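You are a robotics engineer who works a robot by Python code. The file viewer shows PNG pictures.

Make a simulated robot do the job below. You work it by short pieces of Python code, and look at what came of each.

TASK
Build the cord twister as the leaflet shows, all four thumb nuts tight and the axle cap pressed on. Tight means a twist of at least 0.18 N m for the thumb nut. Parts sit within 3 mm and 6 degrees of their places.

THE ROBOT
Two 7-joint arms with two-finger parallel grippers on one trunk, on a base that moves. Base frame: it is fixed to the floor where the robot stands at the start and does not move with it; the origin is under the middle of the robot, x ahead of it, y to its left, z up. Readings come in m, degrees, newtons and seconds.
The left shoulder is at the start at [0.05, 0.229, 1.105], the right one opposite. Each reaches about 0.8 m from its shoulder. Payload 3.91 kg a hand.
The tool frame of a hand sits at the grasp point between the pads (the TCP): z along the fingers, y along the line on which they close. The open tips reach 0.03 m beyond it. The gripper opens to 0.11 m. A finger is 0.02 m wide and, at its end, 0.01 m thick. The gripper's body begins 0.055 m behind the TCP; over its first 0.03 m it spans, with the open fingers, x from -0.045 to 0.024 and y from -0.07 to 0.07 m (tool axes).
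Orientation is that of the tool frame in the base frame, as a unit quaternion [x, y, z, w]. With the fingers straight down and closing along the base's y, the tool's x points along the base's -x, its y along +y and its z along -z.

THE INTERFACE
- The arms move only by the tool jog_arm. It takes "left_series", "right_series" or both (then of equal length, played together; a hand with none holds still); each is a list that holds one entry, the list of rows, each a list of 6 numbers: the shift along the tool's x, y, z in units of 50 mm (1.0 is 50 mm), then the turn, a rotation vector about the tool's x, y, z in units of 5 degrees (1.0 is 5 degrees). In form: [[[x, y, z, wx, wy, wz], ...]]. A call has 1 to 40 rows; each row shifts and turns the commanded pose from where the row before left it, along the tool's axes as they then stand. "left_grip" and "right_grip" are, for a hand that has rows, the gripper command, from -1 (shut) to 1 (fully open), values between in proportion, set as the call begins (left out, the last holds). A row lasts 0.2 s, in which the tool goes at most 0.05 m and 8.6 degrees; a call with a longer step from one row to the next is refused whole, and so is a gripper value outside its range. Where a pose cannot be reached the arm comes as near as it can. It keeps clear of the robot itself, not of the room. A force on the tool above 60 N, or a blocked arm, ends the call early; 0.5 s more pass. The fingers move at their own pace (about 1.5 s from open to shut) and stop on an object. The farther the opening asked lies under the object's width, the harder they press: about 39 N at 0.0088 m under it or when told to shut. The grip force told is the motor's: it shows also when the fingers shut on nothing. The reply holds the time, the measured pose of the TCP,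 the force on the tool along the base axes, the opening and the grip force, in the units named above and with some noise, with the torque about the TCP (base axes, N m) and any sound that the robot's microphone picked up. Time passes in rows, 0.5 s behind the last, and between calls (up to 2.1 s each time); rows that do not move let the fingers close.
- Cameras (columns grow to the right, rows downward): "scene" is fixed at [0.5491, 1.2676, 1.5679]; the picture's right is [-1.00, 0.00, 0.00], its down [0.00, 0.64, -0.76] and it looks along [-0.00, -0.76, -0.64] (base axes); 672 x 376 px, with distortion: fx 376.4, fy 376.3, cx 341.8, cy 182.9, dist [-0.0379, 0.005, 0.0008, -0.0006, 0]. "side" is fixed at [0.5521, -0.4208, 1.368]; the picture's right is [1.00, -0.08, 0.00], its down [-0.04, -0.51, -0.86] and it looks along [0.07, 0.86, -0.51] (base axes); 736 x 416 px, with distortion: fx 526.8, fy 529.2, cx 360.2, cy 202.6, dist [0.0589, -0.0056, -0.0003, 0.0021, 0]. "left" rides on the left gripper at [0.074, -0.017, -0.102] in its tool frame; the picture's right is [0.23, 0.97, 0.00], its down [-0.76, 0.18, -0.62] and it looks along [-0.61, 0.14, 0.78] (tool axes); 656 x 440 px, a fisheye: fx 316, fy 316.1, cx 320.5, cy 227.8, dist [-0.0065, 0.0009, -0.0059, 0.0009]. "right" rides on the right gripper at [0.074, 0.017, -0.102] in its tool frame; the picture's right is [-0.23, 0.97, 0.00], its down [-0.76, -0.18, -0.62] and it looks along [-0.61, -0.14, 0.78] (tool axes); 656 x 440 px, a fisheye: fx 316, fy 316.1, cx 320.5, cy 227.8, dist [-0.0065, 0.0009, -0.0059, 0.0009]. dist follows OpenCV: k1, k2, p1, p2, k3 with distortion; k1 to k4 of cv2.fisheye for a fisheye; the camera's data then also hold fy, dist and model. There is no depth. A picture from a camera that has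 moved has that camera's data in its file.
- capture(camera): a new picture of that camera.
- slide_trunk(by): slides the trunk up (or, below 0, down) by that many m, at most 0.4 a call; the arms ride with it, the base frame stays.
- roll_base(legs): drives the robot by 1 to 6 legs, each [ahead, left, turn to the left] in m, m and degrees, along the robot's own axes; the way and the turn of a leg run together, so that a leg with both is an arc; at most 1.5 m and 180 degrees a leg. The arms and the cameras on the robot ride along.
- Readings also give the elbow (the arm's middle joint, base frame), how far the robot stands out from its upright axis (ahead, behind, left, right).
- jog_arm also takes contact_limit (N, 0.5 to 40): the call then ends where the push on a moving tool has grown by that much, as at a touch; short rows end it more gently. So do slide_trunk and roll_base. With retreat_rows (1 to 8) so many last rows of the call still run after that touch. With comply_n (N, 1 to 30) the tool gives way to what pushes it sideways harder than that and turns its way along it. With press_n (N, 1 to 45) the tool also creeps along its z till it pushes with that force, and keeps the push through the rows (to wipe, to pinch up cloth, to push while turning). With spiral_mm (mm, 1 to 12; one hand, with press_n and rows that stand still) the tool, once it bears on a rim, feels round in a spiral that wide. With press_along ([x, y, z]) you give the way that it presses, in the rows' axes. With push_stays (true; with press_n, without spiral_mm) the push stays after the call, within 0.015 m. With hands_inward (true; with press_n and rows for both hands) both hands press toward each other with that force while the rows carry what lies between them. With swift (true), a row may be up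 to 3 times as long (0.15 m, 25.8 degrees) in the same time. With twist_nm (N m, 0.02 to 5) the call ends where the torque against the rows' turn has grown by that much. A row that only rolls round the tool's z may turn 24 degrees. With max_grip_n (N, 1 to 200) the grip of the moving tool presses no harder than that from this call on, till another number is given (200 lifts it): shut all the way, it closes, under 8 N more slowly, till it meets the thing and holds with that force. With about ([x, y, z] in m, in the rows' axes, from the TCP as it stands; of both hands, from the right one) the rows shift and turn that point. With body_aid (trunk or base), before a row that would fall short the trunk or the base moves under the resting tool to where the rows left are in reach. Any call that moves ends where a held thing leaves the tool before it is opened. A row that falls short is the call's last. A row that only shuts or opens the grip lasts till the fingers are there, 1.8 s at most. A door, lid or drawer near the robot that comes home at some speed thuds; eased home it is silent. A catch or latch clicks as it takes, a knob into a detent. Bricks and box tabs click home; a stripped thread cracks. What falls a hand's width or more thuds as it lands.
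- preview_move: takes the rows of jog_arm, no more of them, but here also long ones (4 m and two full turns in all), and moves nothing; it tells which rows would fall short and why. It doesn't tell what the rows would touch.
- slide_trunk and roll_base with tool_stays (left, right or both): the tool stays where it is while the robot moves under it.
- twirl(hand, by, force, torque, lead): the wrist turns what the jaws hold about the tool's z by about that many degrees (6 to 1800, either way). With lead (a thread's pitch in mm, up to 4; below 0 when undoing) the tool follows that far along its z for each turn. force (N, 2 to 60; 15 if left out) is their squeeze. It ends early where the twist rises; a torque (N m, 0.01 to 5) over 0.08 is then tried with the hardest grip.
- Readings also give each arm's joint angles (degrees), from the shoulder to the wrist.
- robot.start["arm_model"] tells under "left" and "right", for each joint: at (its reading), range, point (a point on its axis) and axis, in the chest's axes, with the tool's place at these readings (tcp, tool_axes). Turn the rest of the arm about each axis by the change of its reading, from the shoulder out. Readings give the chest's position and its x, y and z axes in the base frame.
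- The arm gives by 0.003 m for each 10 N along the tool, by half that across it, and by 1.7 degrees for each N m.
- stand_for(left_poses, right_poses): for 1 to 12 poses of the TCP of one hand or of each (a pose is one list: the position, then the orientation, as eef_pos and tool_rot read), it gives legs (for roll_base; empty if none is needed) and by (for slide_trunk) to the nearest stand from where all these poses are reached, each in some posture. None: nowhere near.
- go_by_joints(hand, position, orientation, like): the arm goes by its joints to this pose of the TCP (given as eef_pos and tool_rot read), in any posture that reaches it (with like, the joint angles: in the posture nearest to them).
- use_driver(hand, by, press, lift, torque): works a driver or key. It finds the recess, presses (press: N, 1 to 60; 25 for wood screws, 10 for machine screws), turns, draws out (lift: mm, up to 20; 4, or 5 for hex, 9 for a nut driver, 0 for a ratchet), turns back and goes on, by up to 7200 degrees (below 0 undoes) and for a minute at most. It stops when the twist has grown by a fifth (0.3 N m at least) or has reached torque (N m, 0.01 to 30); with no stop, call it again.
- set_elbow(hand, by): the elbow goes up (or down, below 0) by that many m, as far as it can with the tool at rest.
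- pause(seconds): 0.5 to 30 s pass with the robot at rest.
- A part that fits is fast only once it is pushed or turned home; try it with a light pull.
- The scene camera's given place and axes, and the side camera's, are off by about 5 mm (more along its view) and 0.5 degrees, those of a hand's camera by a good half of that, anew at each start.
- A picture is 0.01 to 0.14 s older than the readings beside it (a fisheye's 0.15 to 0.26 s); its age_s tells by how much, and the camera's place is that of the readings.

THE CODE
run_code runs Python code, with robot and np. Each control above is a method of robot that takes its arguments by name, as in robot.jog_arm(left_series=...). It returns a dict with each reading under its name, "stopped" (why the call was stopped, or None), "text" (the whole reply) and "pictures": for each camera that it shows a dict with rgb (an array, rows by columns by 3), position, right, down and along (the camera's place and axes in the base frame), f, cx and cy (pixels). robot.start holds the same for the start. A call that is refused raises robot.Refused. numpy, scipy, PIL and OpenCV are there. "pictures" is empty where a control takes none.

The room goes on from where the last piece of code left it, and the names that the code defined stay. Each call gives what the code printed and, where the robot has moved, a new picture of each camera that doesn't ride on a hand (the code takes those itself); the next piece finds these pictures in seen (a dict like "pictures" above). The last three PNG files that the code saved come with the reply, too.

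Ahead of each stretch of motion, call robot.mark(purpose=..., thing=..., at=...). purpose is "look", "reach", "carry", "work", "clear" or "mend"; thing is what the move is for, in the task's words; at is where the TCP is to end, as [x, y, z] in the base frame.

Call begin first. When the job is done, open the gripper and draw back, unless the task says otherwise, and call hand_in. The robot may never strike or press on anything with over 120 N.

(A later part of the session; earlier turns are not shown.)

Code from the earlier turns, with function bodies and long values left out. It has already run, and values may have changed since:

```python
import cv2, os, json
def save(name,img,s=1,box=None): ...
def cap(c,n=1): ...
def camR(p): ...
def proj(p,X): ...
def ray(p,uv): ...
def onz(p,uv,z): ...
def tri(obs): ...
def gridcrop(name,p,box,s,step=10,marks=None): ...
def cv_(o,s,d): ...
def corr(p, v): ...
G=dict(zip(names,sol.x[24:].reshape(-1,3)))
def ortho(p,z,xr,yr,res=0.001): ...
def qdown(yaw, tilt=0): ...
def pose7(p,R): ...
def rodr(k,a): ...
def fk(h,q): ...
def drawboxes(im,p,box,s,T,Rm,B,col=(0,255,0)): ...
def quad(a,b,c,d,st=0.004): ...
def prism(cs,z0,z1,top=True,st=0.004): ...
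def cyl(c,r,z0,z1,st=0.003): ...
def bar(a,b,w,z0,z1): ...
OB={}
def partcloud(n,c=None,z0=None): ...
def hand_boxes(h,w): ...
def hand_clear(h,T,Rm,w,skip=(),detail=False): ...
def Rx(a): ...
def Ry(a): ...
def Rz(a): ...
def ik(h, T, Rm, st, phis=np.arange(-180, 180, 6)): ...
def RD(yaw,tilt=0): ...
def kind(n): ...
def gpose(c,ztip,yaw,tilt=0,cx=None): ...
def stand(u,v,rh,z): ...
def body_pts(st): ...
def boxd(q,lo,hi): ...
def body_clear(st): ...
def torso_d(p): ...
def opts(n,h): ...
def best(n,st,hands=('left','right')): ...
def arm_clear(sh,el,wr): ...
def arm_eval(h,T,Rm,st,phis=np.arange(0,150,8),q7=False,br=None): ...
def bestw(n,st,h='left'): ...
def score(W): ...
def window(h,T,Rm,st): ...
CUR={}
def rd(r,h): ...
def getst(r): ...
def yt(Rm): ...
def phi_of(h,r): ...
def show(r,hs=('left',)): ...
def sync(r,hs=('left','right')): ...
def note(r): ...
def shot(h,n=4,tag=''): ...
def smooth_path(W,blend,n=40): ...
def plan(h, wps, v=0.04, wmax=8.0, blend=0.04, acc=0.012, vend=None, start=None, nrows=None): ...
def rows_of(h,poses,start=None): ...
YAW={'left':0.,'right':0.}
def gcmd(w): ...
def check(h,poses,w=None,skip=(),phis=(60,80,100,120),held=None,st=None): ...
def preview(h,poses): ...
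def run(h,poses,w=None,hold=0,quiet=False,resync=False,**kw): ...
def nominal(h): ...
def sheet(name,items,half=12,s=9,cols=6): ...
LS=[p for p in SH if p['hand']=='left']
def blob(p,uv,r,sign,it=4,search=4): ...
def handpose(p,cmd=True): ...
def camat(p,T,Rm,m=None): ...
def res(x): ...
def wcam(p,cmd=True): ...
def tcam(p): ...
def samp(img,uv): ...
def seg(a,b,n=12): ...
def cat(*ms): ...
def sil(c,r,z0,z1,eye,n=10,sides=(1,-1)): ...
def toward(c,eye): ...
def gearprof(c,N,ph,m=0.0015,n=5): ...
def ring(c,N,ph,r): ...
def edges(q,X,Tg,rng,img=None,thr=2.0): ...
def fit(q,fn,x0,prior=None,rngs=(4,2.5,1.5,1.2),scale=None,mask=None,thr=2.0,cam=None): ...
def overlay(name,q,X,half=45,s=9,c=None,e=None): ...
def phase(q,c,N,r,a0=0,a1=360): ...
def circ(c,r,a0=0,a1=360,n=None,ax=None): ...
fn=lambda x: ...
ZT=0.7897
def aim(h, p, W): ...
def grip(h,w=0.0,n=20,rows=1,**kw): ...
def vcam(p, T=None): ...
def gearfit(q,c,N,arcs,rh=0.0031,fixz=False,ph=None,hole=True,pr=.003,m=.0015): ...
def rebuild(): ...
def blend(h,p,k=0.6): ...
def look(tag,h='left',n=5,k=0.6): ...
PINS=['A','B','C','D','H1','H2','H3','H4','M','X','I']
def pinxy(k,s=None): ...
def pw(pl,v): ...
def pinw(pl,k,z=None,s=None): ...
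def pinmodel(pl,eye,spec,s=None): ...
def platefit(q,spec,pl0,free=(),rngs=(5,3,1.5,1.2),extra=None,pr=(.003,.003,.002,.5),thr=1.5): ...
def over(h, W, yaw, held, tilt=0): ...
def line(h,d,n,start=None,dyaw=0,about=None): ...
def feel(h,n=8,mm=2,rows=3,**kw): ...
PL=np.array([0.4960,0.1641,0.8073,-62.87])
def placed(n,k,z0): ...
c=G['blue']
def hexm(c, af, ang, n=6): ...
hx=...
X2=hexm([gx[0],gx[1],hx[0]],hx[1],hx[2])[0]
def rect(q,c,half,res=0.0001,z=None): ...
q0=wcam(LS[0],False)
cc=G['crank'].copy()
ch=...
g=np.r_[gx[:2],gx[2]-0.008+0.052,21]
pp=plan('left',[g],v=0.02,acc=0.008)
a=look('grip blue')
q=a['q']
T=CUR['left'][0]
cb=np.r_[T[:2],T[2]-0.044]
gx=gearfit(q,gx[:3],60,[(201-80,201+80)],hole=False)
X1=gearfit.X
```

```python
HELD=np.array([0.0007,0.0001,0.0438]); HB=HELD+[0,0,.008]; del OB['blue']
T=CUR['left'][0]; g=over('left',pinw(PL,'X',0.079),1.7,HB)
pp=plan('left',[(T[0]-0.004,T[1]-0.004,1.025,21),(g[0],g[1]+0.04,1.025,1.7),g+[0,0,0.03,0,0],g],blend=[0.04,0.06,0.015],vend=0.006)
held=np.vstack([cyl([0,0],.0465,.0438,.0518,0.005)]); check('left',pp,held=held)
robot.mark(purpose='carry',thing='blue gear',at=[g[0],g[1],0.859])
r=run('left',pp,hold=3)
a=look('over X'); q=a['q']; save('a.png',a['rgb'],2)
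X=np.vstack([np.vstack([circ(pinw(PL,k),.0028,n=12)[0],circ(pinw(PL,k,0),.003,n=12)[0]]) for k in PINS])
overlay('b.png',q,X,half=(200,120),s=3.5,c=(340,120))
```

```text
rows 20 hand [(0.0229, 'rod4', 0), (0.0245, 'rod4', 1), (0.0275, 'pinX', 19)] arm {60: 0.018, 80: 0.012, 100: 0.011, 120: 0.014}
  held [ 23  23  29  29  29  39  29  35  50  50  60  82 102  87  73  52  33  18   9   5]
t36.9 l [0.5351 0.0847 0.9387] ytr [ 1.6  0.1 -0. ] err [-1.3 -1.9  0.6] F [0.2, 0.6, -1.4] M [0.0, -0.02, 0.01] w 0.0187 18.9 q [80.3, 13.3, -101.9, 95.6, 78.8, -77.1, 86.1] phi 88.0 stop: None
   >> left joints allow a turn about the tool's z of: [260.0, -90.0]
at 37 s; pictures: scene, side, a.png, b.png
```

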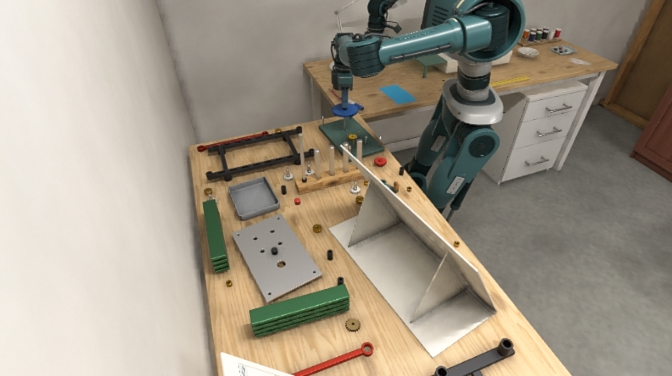

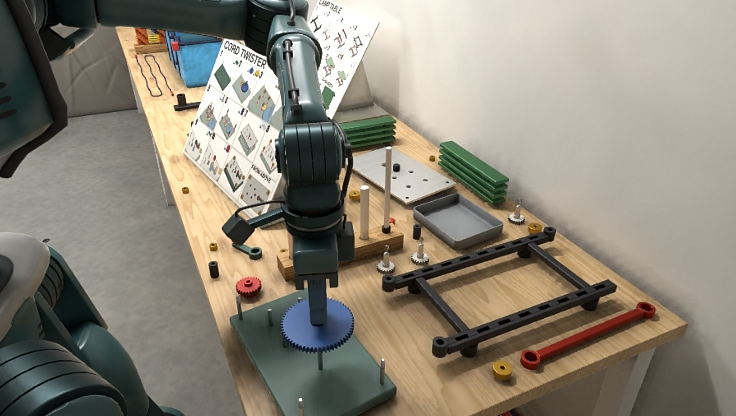

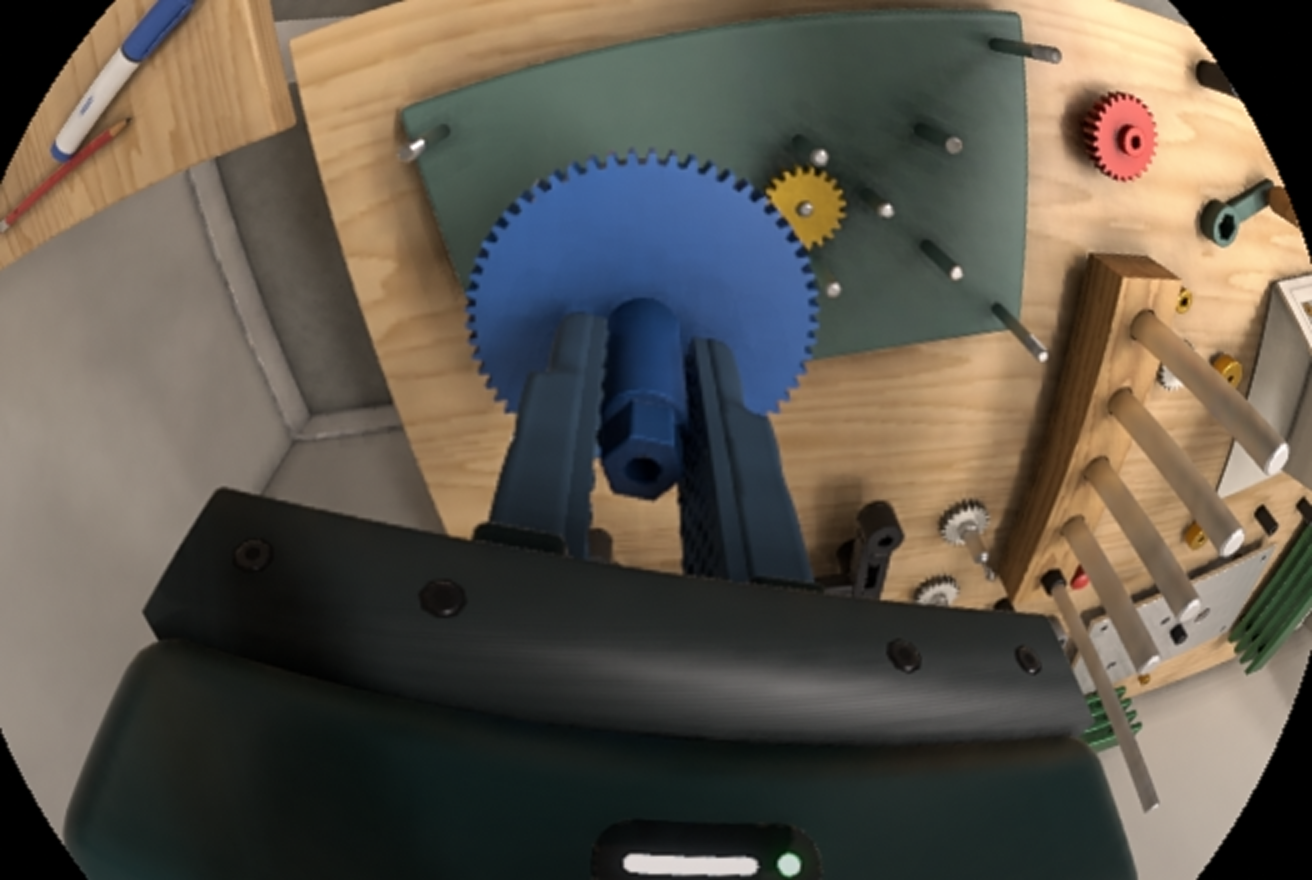

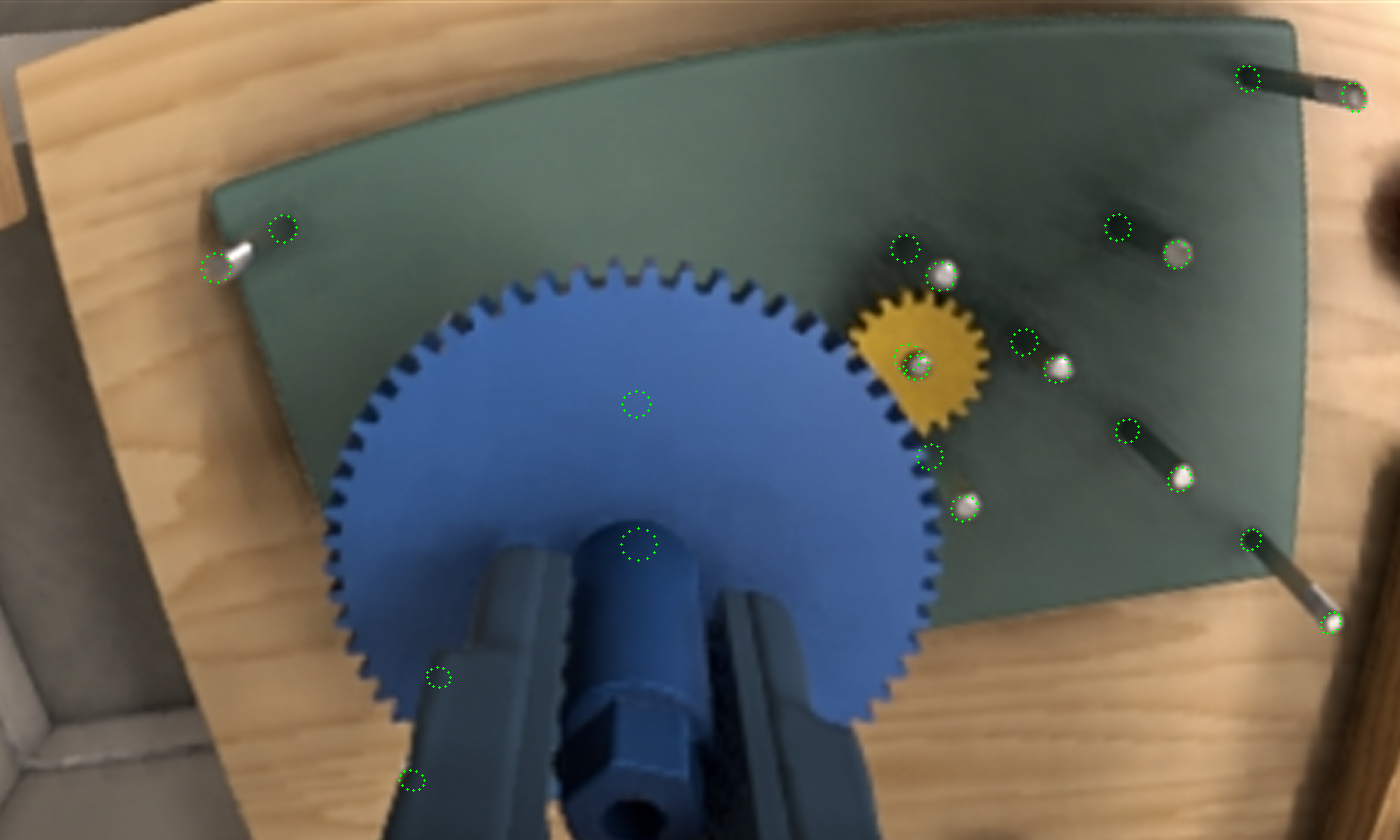

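```python
x=platefit(q,dict(H1='Tbs',H2='Tbs',H4='Tbs',H3='T',M='Tbs',A='tbs',B='tbs',D='tb'),PL,rngs=(2,1.5,1.2,1.2)); PX=platefit.X
T,Rm=CUR['left']
gx=gearfit(q,T+Rm@HELD,60,[(182-85,182+85)],hole=False); print(gx*1000,fit.rms,Rm.T@(gx[:3]-T)); X1=gearfit.X
hx=fit(q,lambda x:cat(circ([x[0],x[1],gx[2]+.056],.0032),hexm([x[0],x[1],gx[2]+.056],x[2],x[3])),[gx[0],gx[1],.014,30],prior=[.002,.002,.0005,5],rngs=(2.5,2,1.5,1.2)); print('top-bottom',(hx[:2]-gx[:2])*1000,hx[2:],fit.rms)
yx=gearfit(q,pinw(x,'I',.008),20,[(20,230)],hole=False,fixz=True); print('yellow',yx*1000,fit.rms,(yx[:3]-pinw(x,'I',.008))*1000)
def meshdiff(N1,ph1,N2,ph2,d12):
    # d12: direction from gear 1 to gear 2; returns the turn of gear 2 (deg) that makes them mesh
    f=((ph1-d12)*N1/360+(ph2-d12-180)*N2/360)%1-0.5
    return -f*360/N2
print('mesh turn',meshdiff(20,yx[3],60,gx[3],x[3]),'to pin',(pinw(x,'X',.074)-gx[:3]+[0,0,.008])*1000)
# plate outline
MARG=np.array([.012,.012,.012,.012])
def outline(pl,which,m=None):
    m=MARG if m is None else m; a0,a1,b0,b1=-.06-m[0],.15+m[1],-.058-m[2],.058+m[3]; o=[]
    for w,(s0,s1) in which.items():
        P_={'a0':((a0,b0),(a0,b1)),'a1':((a1,b0),(a1,b1)),'b0':((a0,b0),(a1,b0)),'b1':((a0,b1),(a1,b1))}[w]; A,B=[pw(pl,[*v,-.0008]) for v in P_]
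        o.append(seg(A+(B-A)*s0,A+(B-A)*s1,16))
    return cat(*o)
MARG=fit(q,lambda m:outline(x,dict(a0=(.15,.85),a1=(.15,.45),b0=(.1,.9),b1=(.1,.3)),m),MARG,prior=[.003]*4); print(MARG*1000,fit.rms)
overlay('a.png',q,np.vstack([PX,X1,gearfit.X,outline(x,dict(a0=(.15,.85),a1=(.15,.45),b0=(.1,.9),b1=(.1,.3)))[0],hexm([hx[0],hx[1],gx[2]+.056],hx[2],hx[3])[0]]),half=(175,130),s=4.2,c=(365,130))
```

```text
plate [0.4955 0.1645 0.807 ] -62.76 {} sd [0.03 0.06 0.11] 0.02 rms 0.27 298
[ 534.8147   85.4547  894.3437 -126.7642    0.331     3.1   ] 0.1226988172044983 [0.0008 0.0001 0.0438]
top-bottom [ 0.0242 -0.0621] [ 0.0138 29.759 ] 0.18914565023079077
yellow [  507.7549   140.0802   814.9679 -8342.1757     0.3864     3.1   ] 0.13199921608833942 [-0.1135 -0.4191  0.    ]
mesh turn 0.23305399470604726 to pin [ 0.5208  1.7007 -5.3757]
[14.3207 14.5285 12.291  12.8565] 0.1521165534452243
at 37 s; pictures: a.png
```

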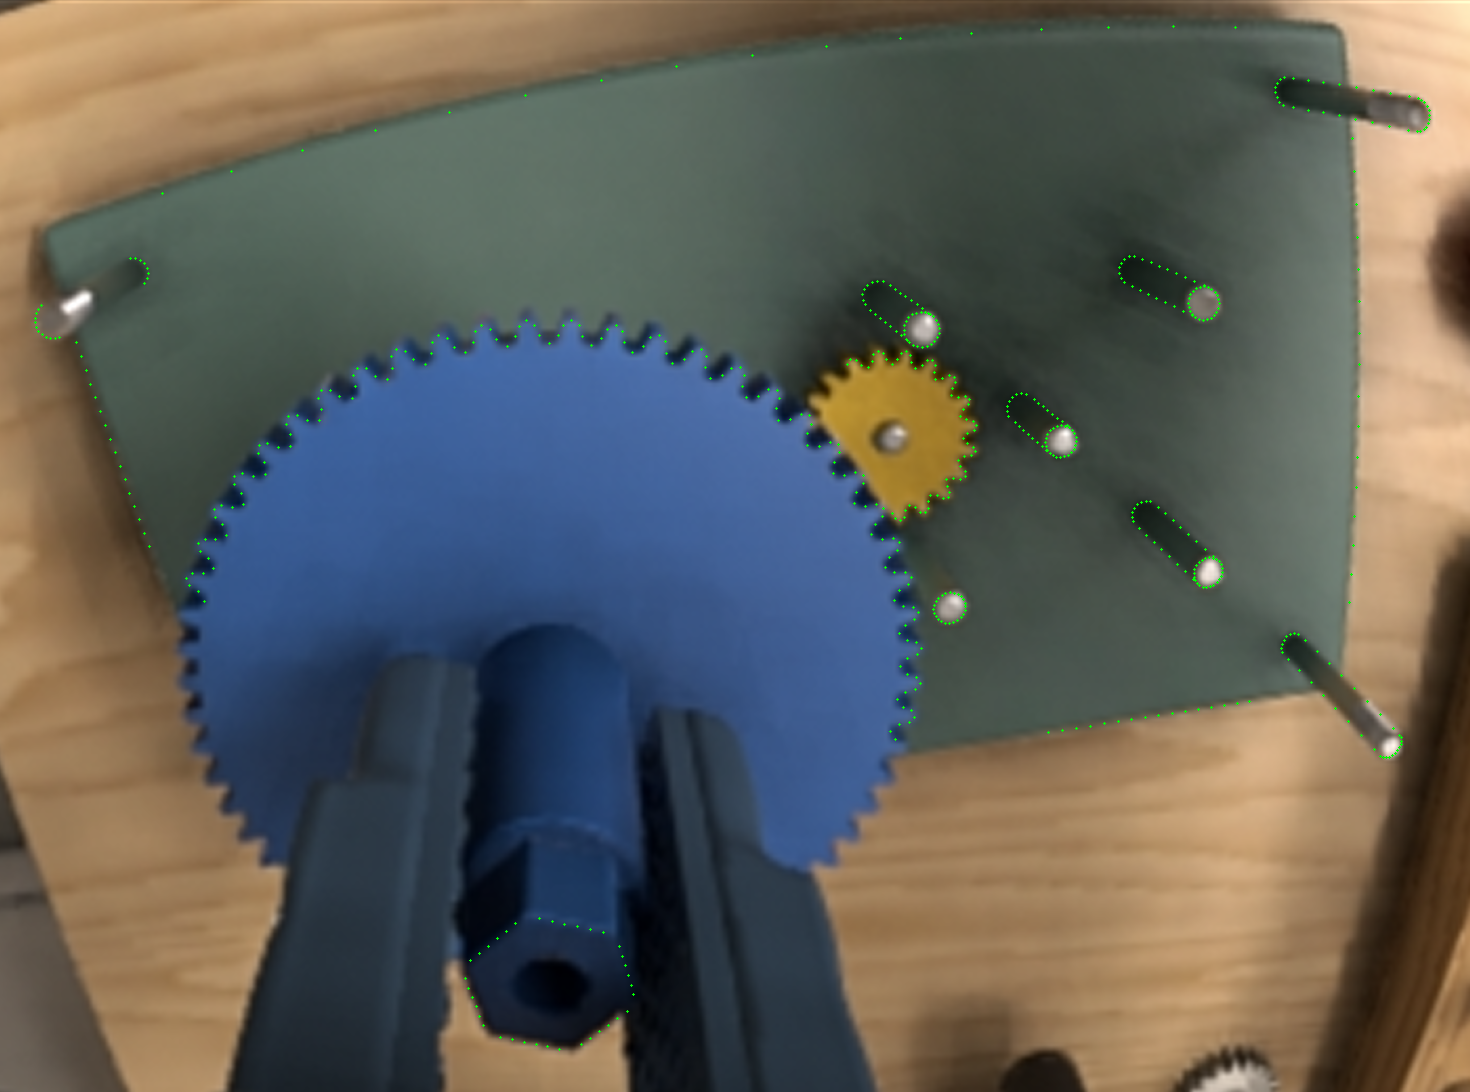

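```python
PL=x.copy(); SPX=dict(H1='Tbs',H2='Tbs',H4='Tbs',H3='T',M='Tbs',A='tbs',B='tbs',D='tb')
r=run('left',line('left',[0.00045,0.00145,-0.003],2,dyaw=0.23),hold=2)
a=look('over X2',k=0); q=a['q']; T,Rm=CUR['left']
x=platefit(q,SPX,PL,rngs=(3,2,1.5,1.2,1.2)); HELD=np.array([0.0008,0.0001,0.0438]); HB=HELD+[0,0,.008]
d=pinw(x,'X',.074)-T-Rm@HB; print('to pin',d*1000)
if np.linalg.norm(d[:2])<0.0012:
    robot.mark(purpose='work',thing='blue gear onto the axle',at=[T[0],T[1],0.859])
    r=feel('left',6,2)
    a=look('on X'); save('a.png',a['rgb'],2)
```

```text
t37.8 l [0.5373 0.0872 0.9355] ytr [ 2.1  0.1 -0. ] err [1.3 0.4 0.4] F [0.5, 0.4, -1.4] M [0.03, 0.01, -0.02] w 0.0187 19.0 q [79.9, 13.5, -102.0, 95.3, 78.5, -76.8, 86.3] phi 87.0 stop: None
   >> left joints allow a turn about the tool's z of: [260.0, -90.0]
plate [0.4952 0.164  0.8077] -63.12 {} sd [0.03 0.04 0.09] 0.02 rms 0.26 301
to pin [-0.675  -0.4752 -1.6759]
t58.2 l [0.5361 0.0869 0.8595] ytr [ 3.3  0.1 -0.1] err [  0.1   0.1 -75.6] F [0.8, -0.3, -0.1] M [0.01, -0.03, 0.0] w 0.0187 18.9 q [70.3, 11.8, -103.8, 87.8, 70.3, -72.2, 84.8] phi 91.0 stop: stopped in row 3 (left hand): it sank and bears again, or is held from two sides; the commanded pose is now the measured one
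   >> left joints allow a turn about the tool's z of: [260.0, -120.0]
   >> the left tool went since the first touch: [-0.0007, 0.0001, -0.0003]
   >> stopped in row 3 (left hand): it sank and bears again, or is held from two sides; the commanded pose is now the measured one
at 58 s; pictures: scene, side, a.png
```

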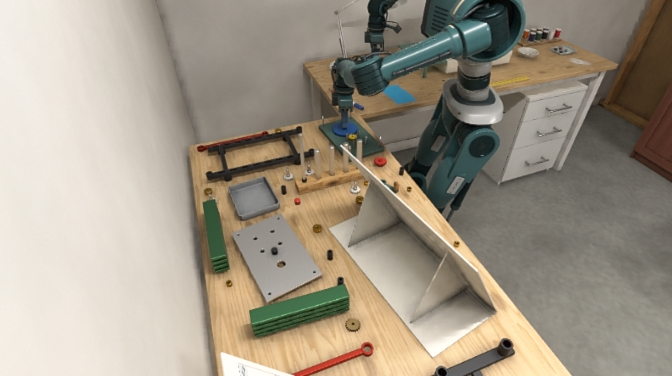

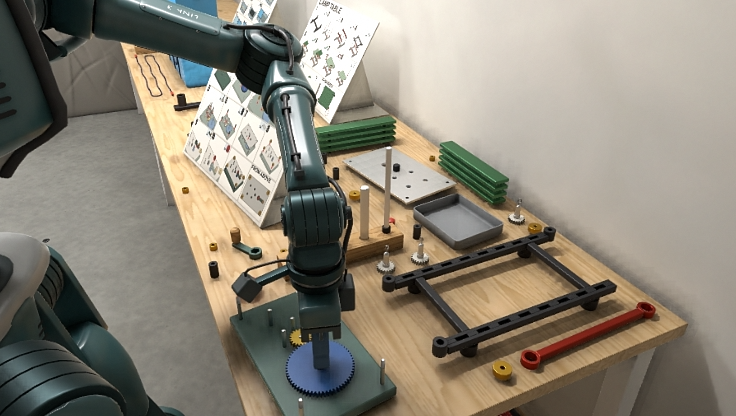

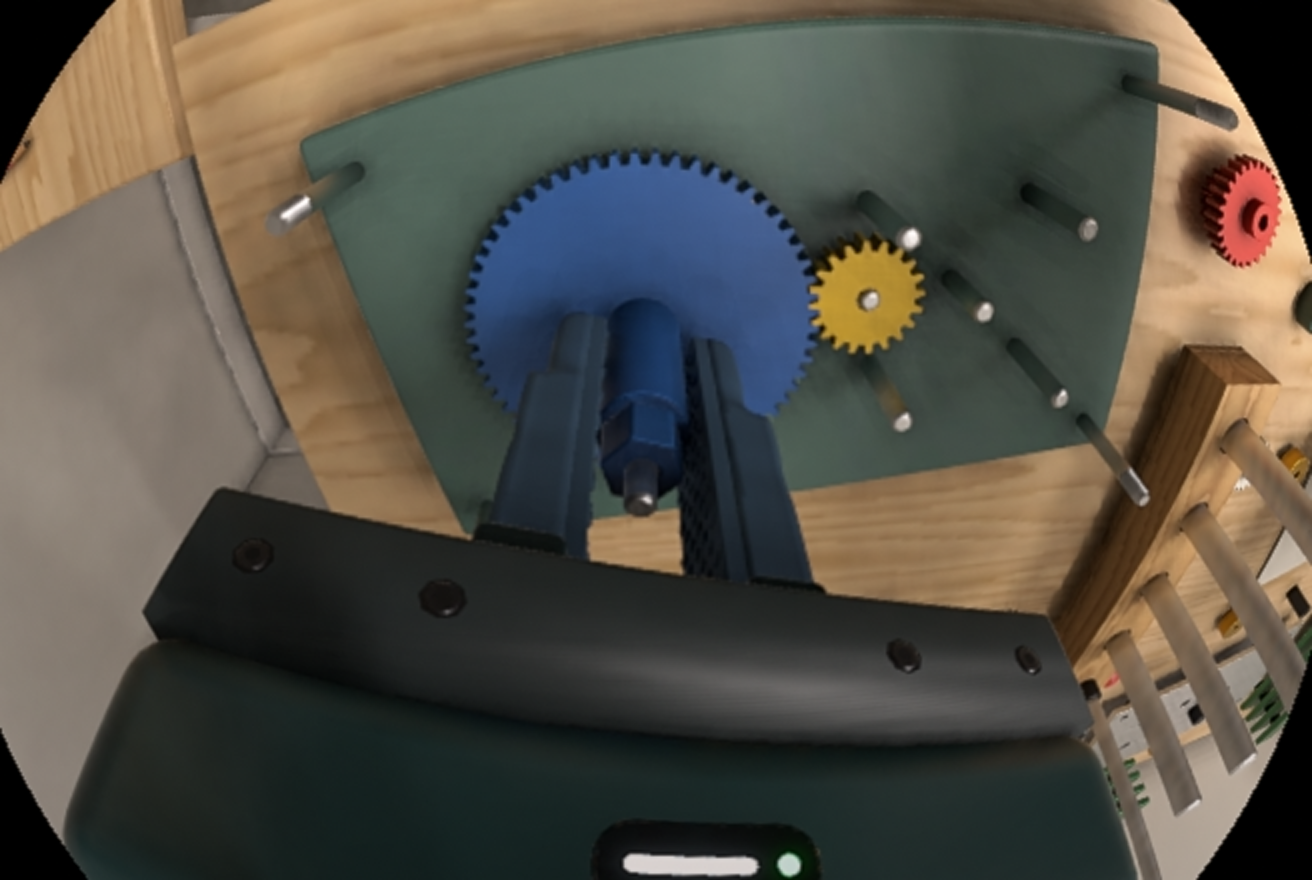

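```python
def resetrot(h,p):
    CUR[h]=(CUR[h][0],handpose(p,False)[1]); y=yt(CUR[h][1])[0]; YAW[h]=y+360*np.round((YAW[h]-y)/360); p['q']=camat(p,*CUR[h])
resetrot('left',a); q=a['q']; T,Rm=CUR['left']
x=platefit(q,dict(H1='Tbs',H2='Tbs',H4='Tbs',H3='T',M='Tbs',A='tbs',B='tbs',D='tbs'),PL,rngs=(3,2,1.5,1.2,1.2)); PX=platefit.X
gx=gearfit(q,T+Rm@HELD,60,[(182-85,182+85)],hole=False); print('blue',(gx[:3]-pinw(x,'X',0))*1000,gx[3],fit.rms); X1=gearfit.X
yx=gearfit(q,pinw(x,'I',.008),20,[(-30,150),(200,270)],hole=False); print('yellow',(yx[:3]-pinw(x,'I',0))*1000,yx[3],fit.rms)
print('mesh turn',meshdiff(20,yx[3],60,gx[3],x[3]))
overlay('a.png',q,np.vstack([X1,gearfit.X])[::1000],half=(60,50),s=11,c=(425,145))
```

```text
plate [0.4959 0.1641 0.8078] -62.86 {} sd [0.02 0.04 0.05] 0.01 rms 0.25 304
blue [-0.2783  0.1921  8.3284] 0.7957614731659868 0.12444370487335801
yellow [-0.13   -0.5933  8.5006] -8.363228595235885 0.10261899514082369
mesh turn -0.8159088113997939
at 58 s; pictures: a.png
```

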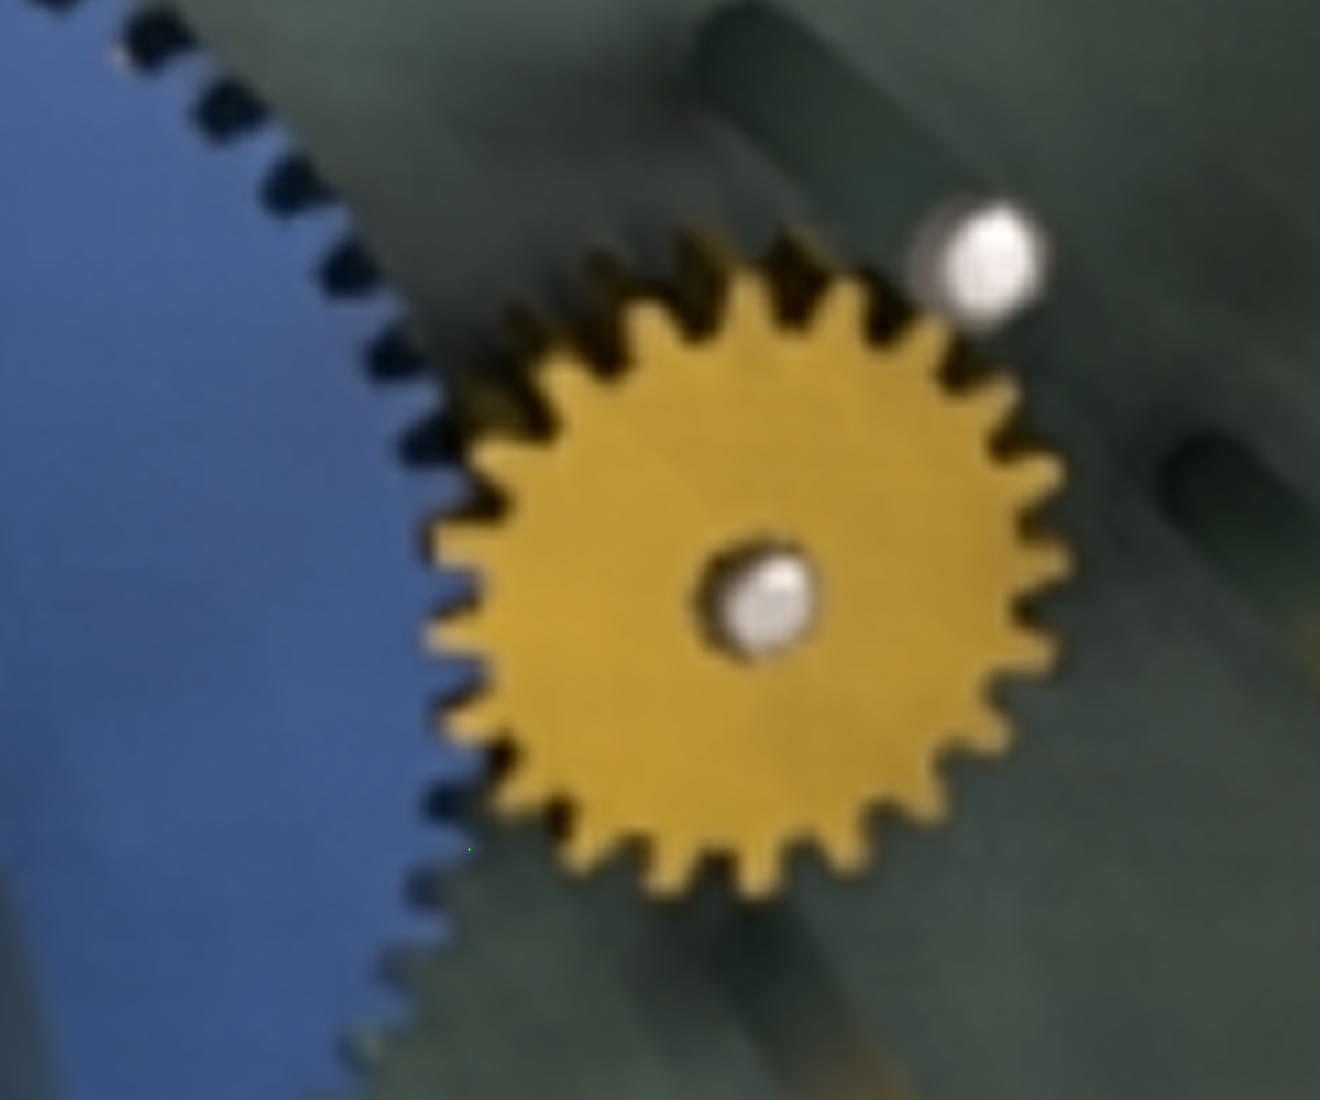

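```python
PL=np.array([0.4959,0.1641,0.8076,-62.86]); ZP=PL[2]
def partcloud(n,c=None,z0=None):
    c=G[n] if c is None else c; z0=ZT if z0 is None else z0
    if n.startswith('co'): return cyl(c,0.0078,z0,z0+.010)
    if n.startswith('sp'): return cyl(c,0.007,z0,z0+.026)
    if n.startswith('nut'): return cyl(c,0.014,z0,z0+.014)
    if n.startswith('g'): return np.vstack([cyl(c,0.015,z0,z0+.008),cyl(c,0.0055,z0,z0+.05)])
    if n=='yel': return cyl(c,0.0165,z0,z0+.008)
    if n=='red': return np.vstack([cyl(c,0.0225,z0,z0+.018),cyl(c,0.007,z0,z0+.024)])
    if n=='blue': return np.vstack([cyl(c,0.0465,z0,z0+.008),cyl(c,0.009,z0,z0+.064)])
    if n=='cap': return cyl(c,0.009,z0,z0+.014)
    if n=='crank': return np.vstack([cyl(c,0.012,z0,z0+.012),bar(c,G['cknob'],0.014,z0,z0+.006),cyl(G['cknob'],0.009,z0,z0+.04)])
placed('yel','I',0); placed('blue','X',0)
def scan(n,w,zt,tilts=(0,10,20,30),yaws=range(-180,180,15),c=None,skip=None,cx=None,h='left'):
    c=G[n] if c is None else c
    print('%-9s'%n,' '.join('%4d'%y for y in yaws))
    for t in tilts: print('  tilt %2d'%t,' '.join('%4d'%min(99,1000*hand_clear(h,*gpose(c,zt,y,t,cx),w,skip=skip or (n,))) for y in yaws))
scan('co2',.026,ZT+.002); scan('co1',.026,ZT+.002,(0,)); scan('co3',.026,ZT+.002,(0,))
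for k in ('H1','H2'): scan(k,.022,ZP+.002,c=pinw(PL,k),skip=('pin'+k,'base'),tilts=(0,20,30))
for k,cx in (('H3',.005),('H4',-.005)): scan(k,.022,ZP+.002,c=pinw(PL,k),skip=('pin'+k,'base'),tilts=(0,),cx=cx,yaws=range(0,61,5))
```

```text
co2       -180 -165 -150 -135 -120 -105  -90  -75  -60  -45  -30  -15    0   15   30   45   60   75   90  105  120  135  150  165
  tilt  0  -11  -12  -12  -12   -4    1   -5   -4   -4   -6   -1   -1  -11  -12  -12  -12   -4    3    1    5    1   -7   -7   -7
  tilt 10  -15  -12   -8   -1    5   -3    0    7    8    8    4    4    2   -7  -11  -15  -15  -14   -7   -6   -3   -6  -11  -18
  tilt 20  -13  -15   -6    2    6  -13  -10    6    8    9    7    6    4    3   -5  -11  -15  -15  -15  -15  -15  -15  -15  -15
  tilt 30  -16  -15   -6    2    3   -6  -16   -2    8    9    7    6    6    3    0   -5  -10  -15  -15  -15  -15  -15  -15  -15
co1       -180 -165 -150 -135 -120 -105  -90  -75  -60  -45  -30  -15    0   15   30   45   60   75   90  105  120  135  150  165
  tilt  0   23   23   19   14    6    2    3    3    2    6   14   19   23   23   19   14    6    2    3    3    2    6   14   19
co3       -180 -165 -150 -135 -120 -105  -90  -75  -60  -45  -30  -15    0   15   30   45   60   75   90  105  120  135  150  165
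  tilt  0   25   23   27   30   38   44   42   42   44   43   42   44   46   51   56   52   48   44   42   42   44   43   42   34
H1        -180 -165 -150 -135 -120 -105  -90  -75  -60  -45  -30  -15    0   15   30   45   60   75   90  105  120  135  150  165
  tilt  0   16   16   11    7    7    7    7    8   12   16   17   20   16   16   11    7    7    7    7    8   12   16   17   20
  tilt 20   13   10    6    4    3   -5    8    7   10   15   18   20   17   13    8    7    9   10    6    4    7   12   12   13
  tilt 30   11    7    3    2    2  -16    8    7    5   10   13   15   12    7    6    7    9   10    6    2    4    8   10    9
H2        -180 -165 -150 -135 -120 -105  -90  -75  -60  -45  -30  -15    0   15   30   45   60   75   90  105  120  135  150  165
  tilt  0    7    8   12   15   17   12   16   16   11    7    7    7    7    8   12   15   17   20   16   16   11    7    7    7
  tilt 20    8    7   10   15    2   -9  -16    7    8    7    9    9    6    4    7   12   12   13   13   10    6    4    7   10
  tilt 30    8    7    5    9   -1  -18  -15    7    5    7    9   10    6    2    4    9   10    9    7    5    3    2    7    9
H3           0    5   10   15   20   25   30   35   40   45   50   55   60
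  tilt  0    0    0    0    0    0    0    0    0    1    2    2    1    0
H4           0    5   10   15   20   25   30   35   40   45   50   55   60
  tilt  0    1    2    2    1    0    0    0    0    0    0    0   -1   -2
at 58 s; pictures: none, as the robot has not moved
```

```python
def P5(T,yaw,tilt=0): return np.r_[T,yaw,tilt]
def up(g,dz): return np.asarray(g,float)+[0,0,dz,0,0]
def here(h='left'): return P5(CUR[h][0],YAW[h],yt(CUR[h][1])[1])
def pathinfo(h,pp,w,skip=()): print([hand_clear(h,p[0],p[1],w,skip,True)[0] for p in pp])
robot.mark(purpose='clear',thing='blue gear',at=[0.535,0.087,0.94])
r=grip('left',0.028,None)
g=P5(gpose(G['co2'],ZT+.002,-45,12)[0],-45,12); hh=here()
pp=plan('left',[up(hh,0.11),(g[0]-0.012,g[1]-0.02,0.995,-45,12),(g[0]-0.004,g[1]+0.004,0.90,-45,12),up(g,0.028)],blend=[0.04,0.05,0.02],vend=0.008)
check('left',pp,skip=('blue','pinX','co2')); pathinfo('left',pp,.028,('co2',))
```

```text
t58.7 l [0.536  0.0869 0.8594] ytr [ 3.3  0.1 -0.1] err [-0.  -0.1 -0.1] F [0.6, 0.3, 0.0] M [0.04, 0.03, -0.01] w 0.0276 0.1 q [70.3, 11.8, -103.8, 87.8, 70.3, -72.2, 84.8] phi 91.0 stop: None
   >> left joints allow a turn about the tool's z of: [260.0, -120.0]
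rows 17 hand [(0.0115, 'rod1', 16), (0.0127, 'rod1', 15), (0.0177, 'g1', 14)] arm {60: 0.088, 80: 0.088, 100: 0.088, 120: 0.085}
[(0.0048, 'blue'), (0.0048, 'blue'), (0.0114, 'pinX'), (0.5028, 'wall'), (0.5019, 'wall'), (0.5005, 'wall'), (0.4972, 'wall'), (0.0642, 'rod1'), (0.0385, 'rod1'), (0.0355, 'rod1'), (0.0335, 'rod1'), (0.028, 'rod1'), (0.0309, 'rod1'), (0.0267, 'g1'), (0.0175, 'g1'), (0.0127, 'rod1'), (0.0115, 'rod1')]
at 59 s; pictures: scene, side
```

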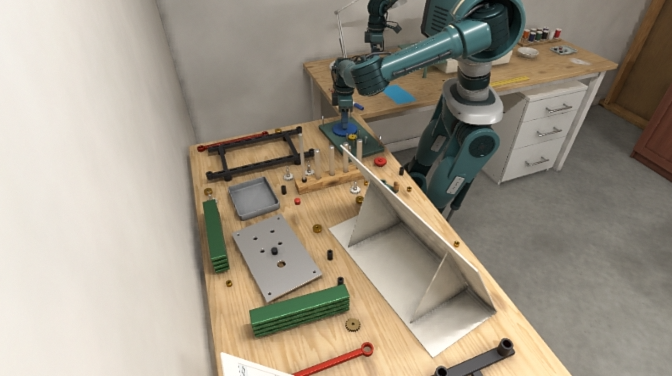

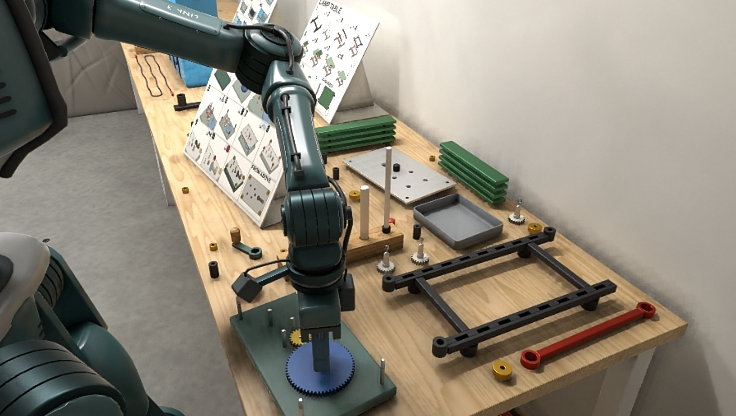

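```python
robot.mark(purpose='reach',thing='brass collar',at=g[:3].tolist())
r=run('left',pp,hold=3)
a=look('pre co2'); q=a['q']; save('a.png',a['rgb'],2)
c=G['co2']; overlay('b.png',q,np.vstack([circ(c,.0078)[0],circ(c,.0032)[0],circ(c-[0,0,.01],.0078)[0]]),half=35,s=14)
```

```text
t62.8 l [0.4684 0.3753 0.8505] ytr [-45.   12.2  -0. ] err [ 0.6  1.6 -0.6] F [0.2, 0.1, 0.3] M [-0.04, -0.01, 0.02] w 0.0276 0.1 q [70.6, 70.2, -114.6, 118.8, 55.7, -45.8, 16.6] phi 70.0 stop: None
   >> left joints allow a turn about the tool's z of: [200.0, -160.0]
at 63 s; pictures: scene, side, a.png, b.png
```

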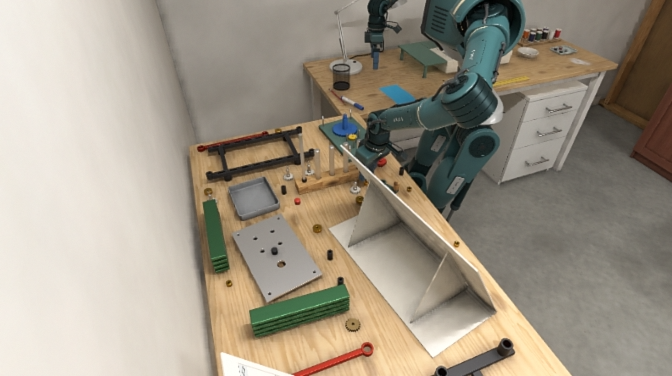

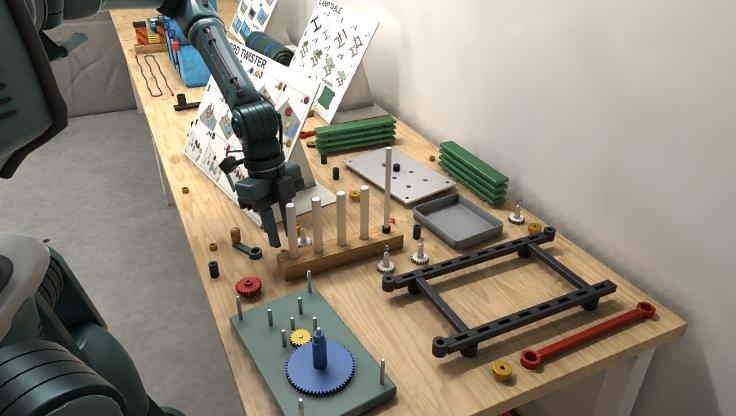

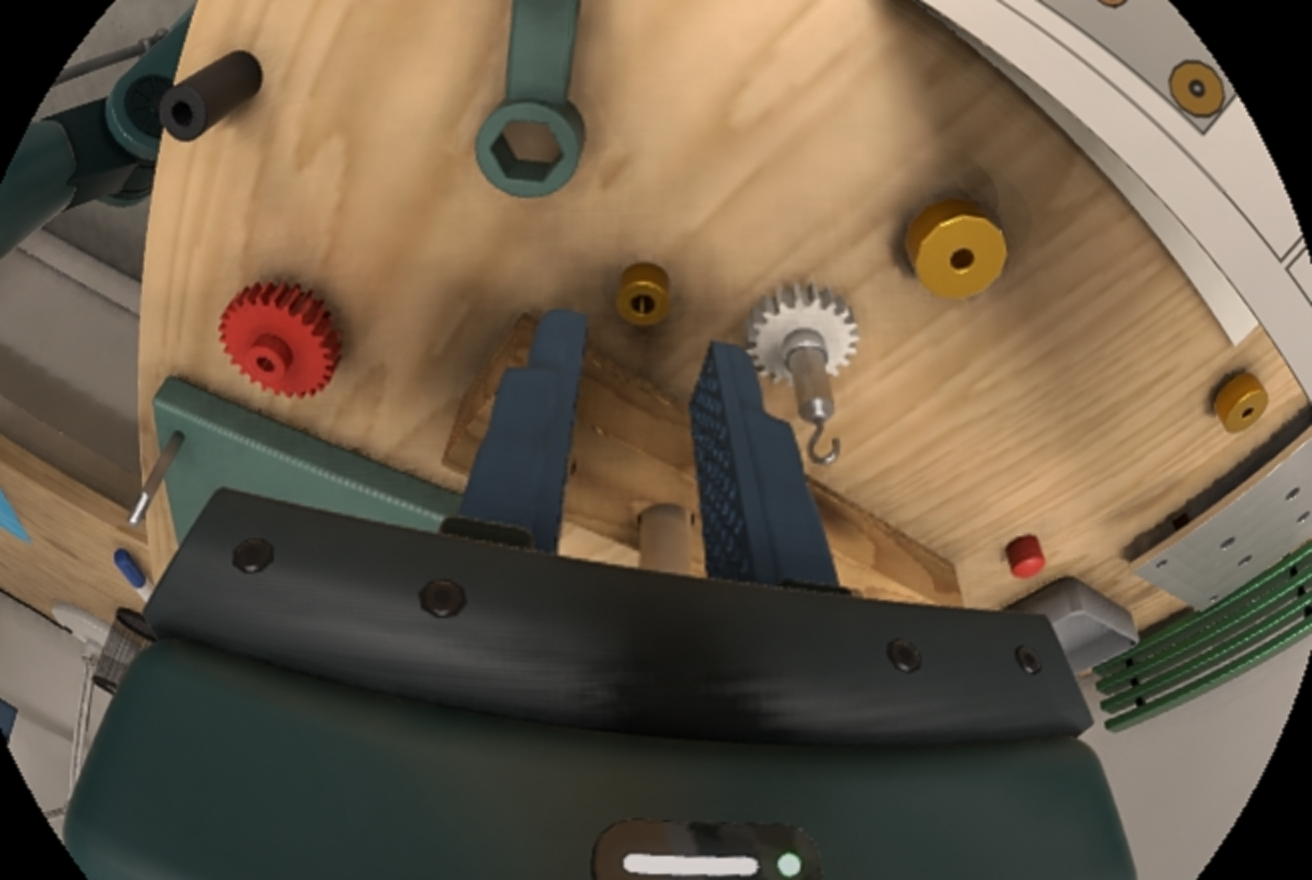

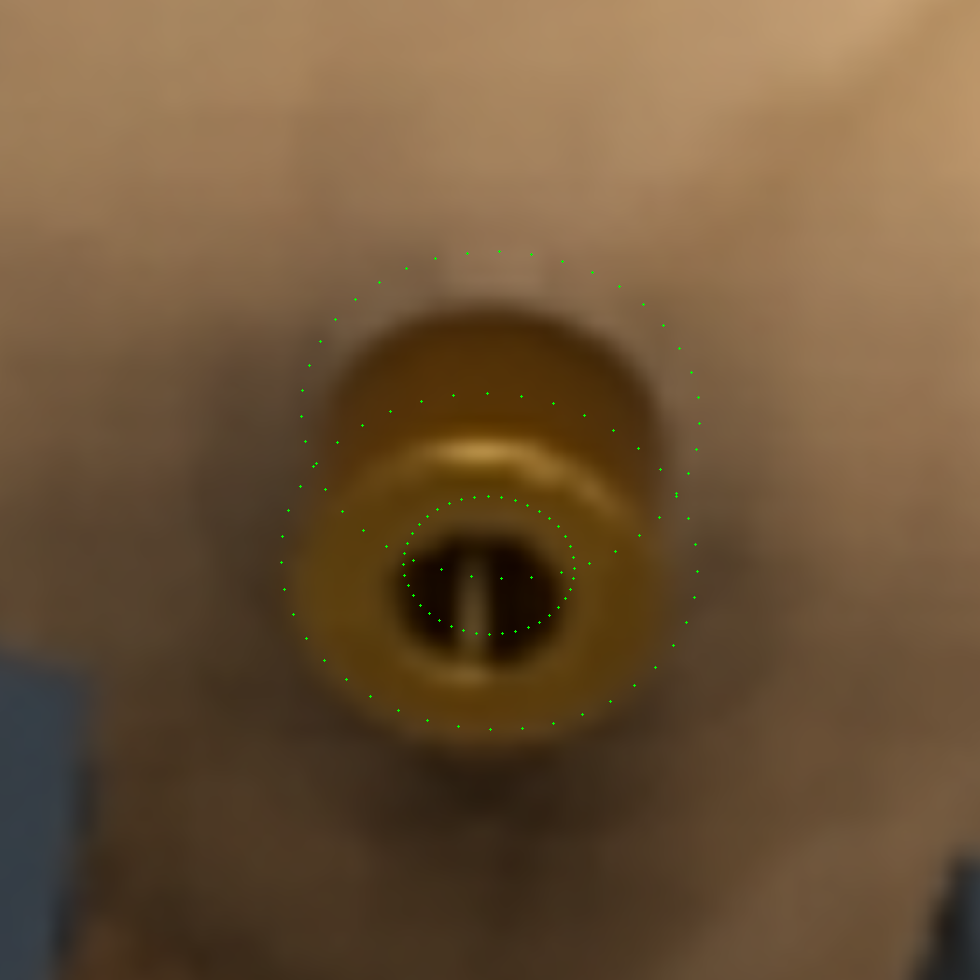

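```python
def cylmodel(c,R_,H,rh,eye,parts='hbtsn',bev=0.0005):
    c=np.asarray(c,float); an=toward(c,eye); ms=[]
    if 'h' in parts: ms.append(circ(c-[0,0,.0003],rh,n=30))
    if 'b' in parts: ms.append(circ(c-[0,0,H-bev],R_,an-80,an+80,16))
    if 'B' in parts: ms.append(circ(c-[0,0,H-bev],R_,an-40,an+40,12))
    if 't' in parts: ms.append(circ(c-[0,0,bev],R_,an+100,an+260,16))
    if 'T' in parts: ms.append(circ(c-[0,0,bev],R_,an+140,an+220,12))
    if 'n' in parts: ms.append(circ(c-[0,0,bev],R_-bev*.4,an-60,an+60,10))
    if 's' in parts: ms.append(sil(c,R_,c[2]-H+.001,c[2]-.001,eye,6))
    return cat(*ms)
def cylfit(q,c,R_,H,rh,parts='hbts',pz=1e-5,pH=.001,pR=.0005,rngs=(5,3,2,1.5,1.2),pxy=.003):
    fn=lambda x:cylmodel(x[:3],x[3],x[4],x[5],q['position'],parts)
    x=fit(q,fn,np.r_[c,R_,H,rh],prior=[pxy,pxy,pz,pR,pH,.0004],rngs=rngs); cylfit.X=fn(x)[0]
    print('cyl',x[:3],'R,H,rh',(x[3:]*1000).round(2),'rms',round(fit.rms,2),fit.n); return x
x=cylfit(q,np.r_[c[:2]+[.001,-.001],ZT+.010],.007,.010,.0032); overlay('a.png',q,cylfit.X,half=30,s=12)
g=P5(gpose(x,ZT+.002,-45,12)[0],-45,12); print(g-here())
r=run('left',plan('left',[g],v=0.012,acc=0.006),contact_limit=5)
if not r['stopped']:
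    r=grip('left',0,20)
    a=look('grip co2'); q=a['q']
    x2=cylfit(q,x[:3],x[3],x[4],x[5],'hBT',pH=1e-4,pR=1e-4); overlay('b.png',q,cylfit.X,half=45,s=10); print(CUR['left'][1].T@(x2[:3]-CUR['left'][0]))
```

```text
cyl [0.472  0.3695 0.7997] R,H,rh [ 6.95 10.78  3.09] rms 0.12 74
[ 0.0007 -0.0018 -0.0275  0.0167 -0.1069]
t64.5 l [0.4688 0.3728 0.824 ] ytr [-45.   12.2  -0. ] err [-0.2  0.2  0.9] F [-0.3, -0.9, 0.1] M [-0.02, 0.01, -0.06] w 0.0276 0.1 q [67.0, 67.0, -114.9, 114.7, 52.8, -42.7, 18.6] phi 68.0 stop: None
   >> left joints allow a turn about the tool's z of: [200.0, -160.0]
t66.2 l [0.4688 0.3727 0.8239] ytr [-45.   12.2  -0. ] err [-0.2  0.1  0.8] F [-0.4, -0.9, -0.1] M [0.01, 0.01, 0.04] w 0.0116 16.7 q [67.0, 67.0, -114.8, 114.7, 52.8, -42.7, 18.6] phi 68.0 stop: None
   >> left joints allow a turn about the tool's z of: [200.0, -160.0]
cyl [0.4715 0.3697 0.7997] R,H,rh [ 7.08 10.78  2.98] rms 0.11 53
[0.0013 0.0001 0.0237]
at 66 s; pictures: scene, side, a.png, b.png
```

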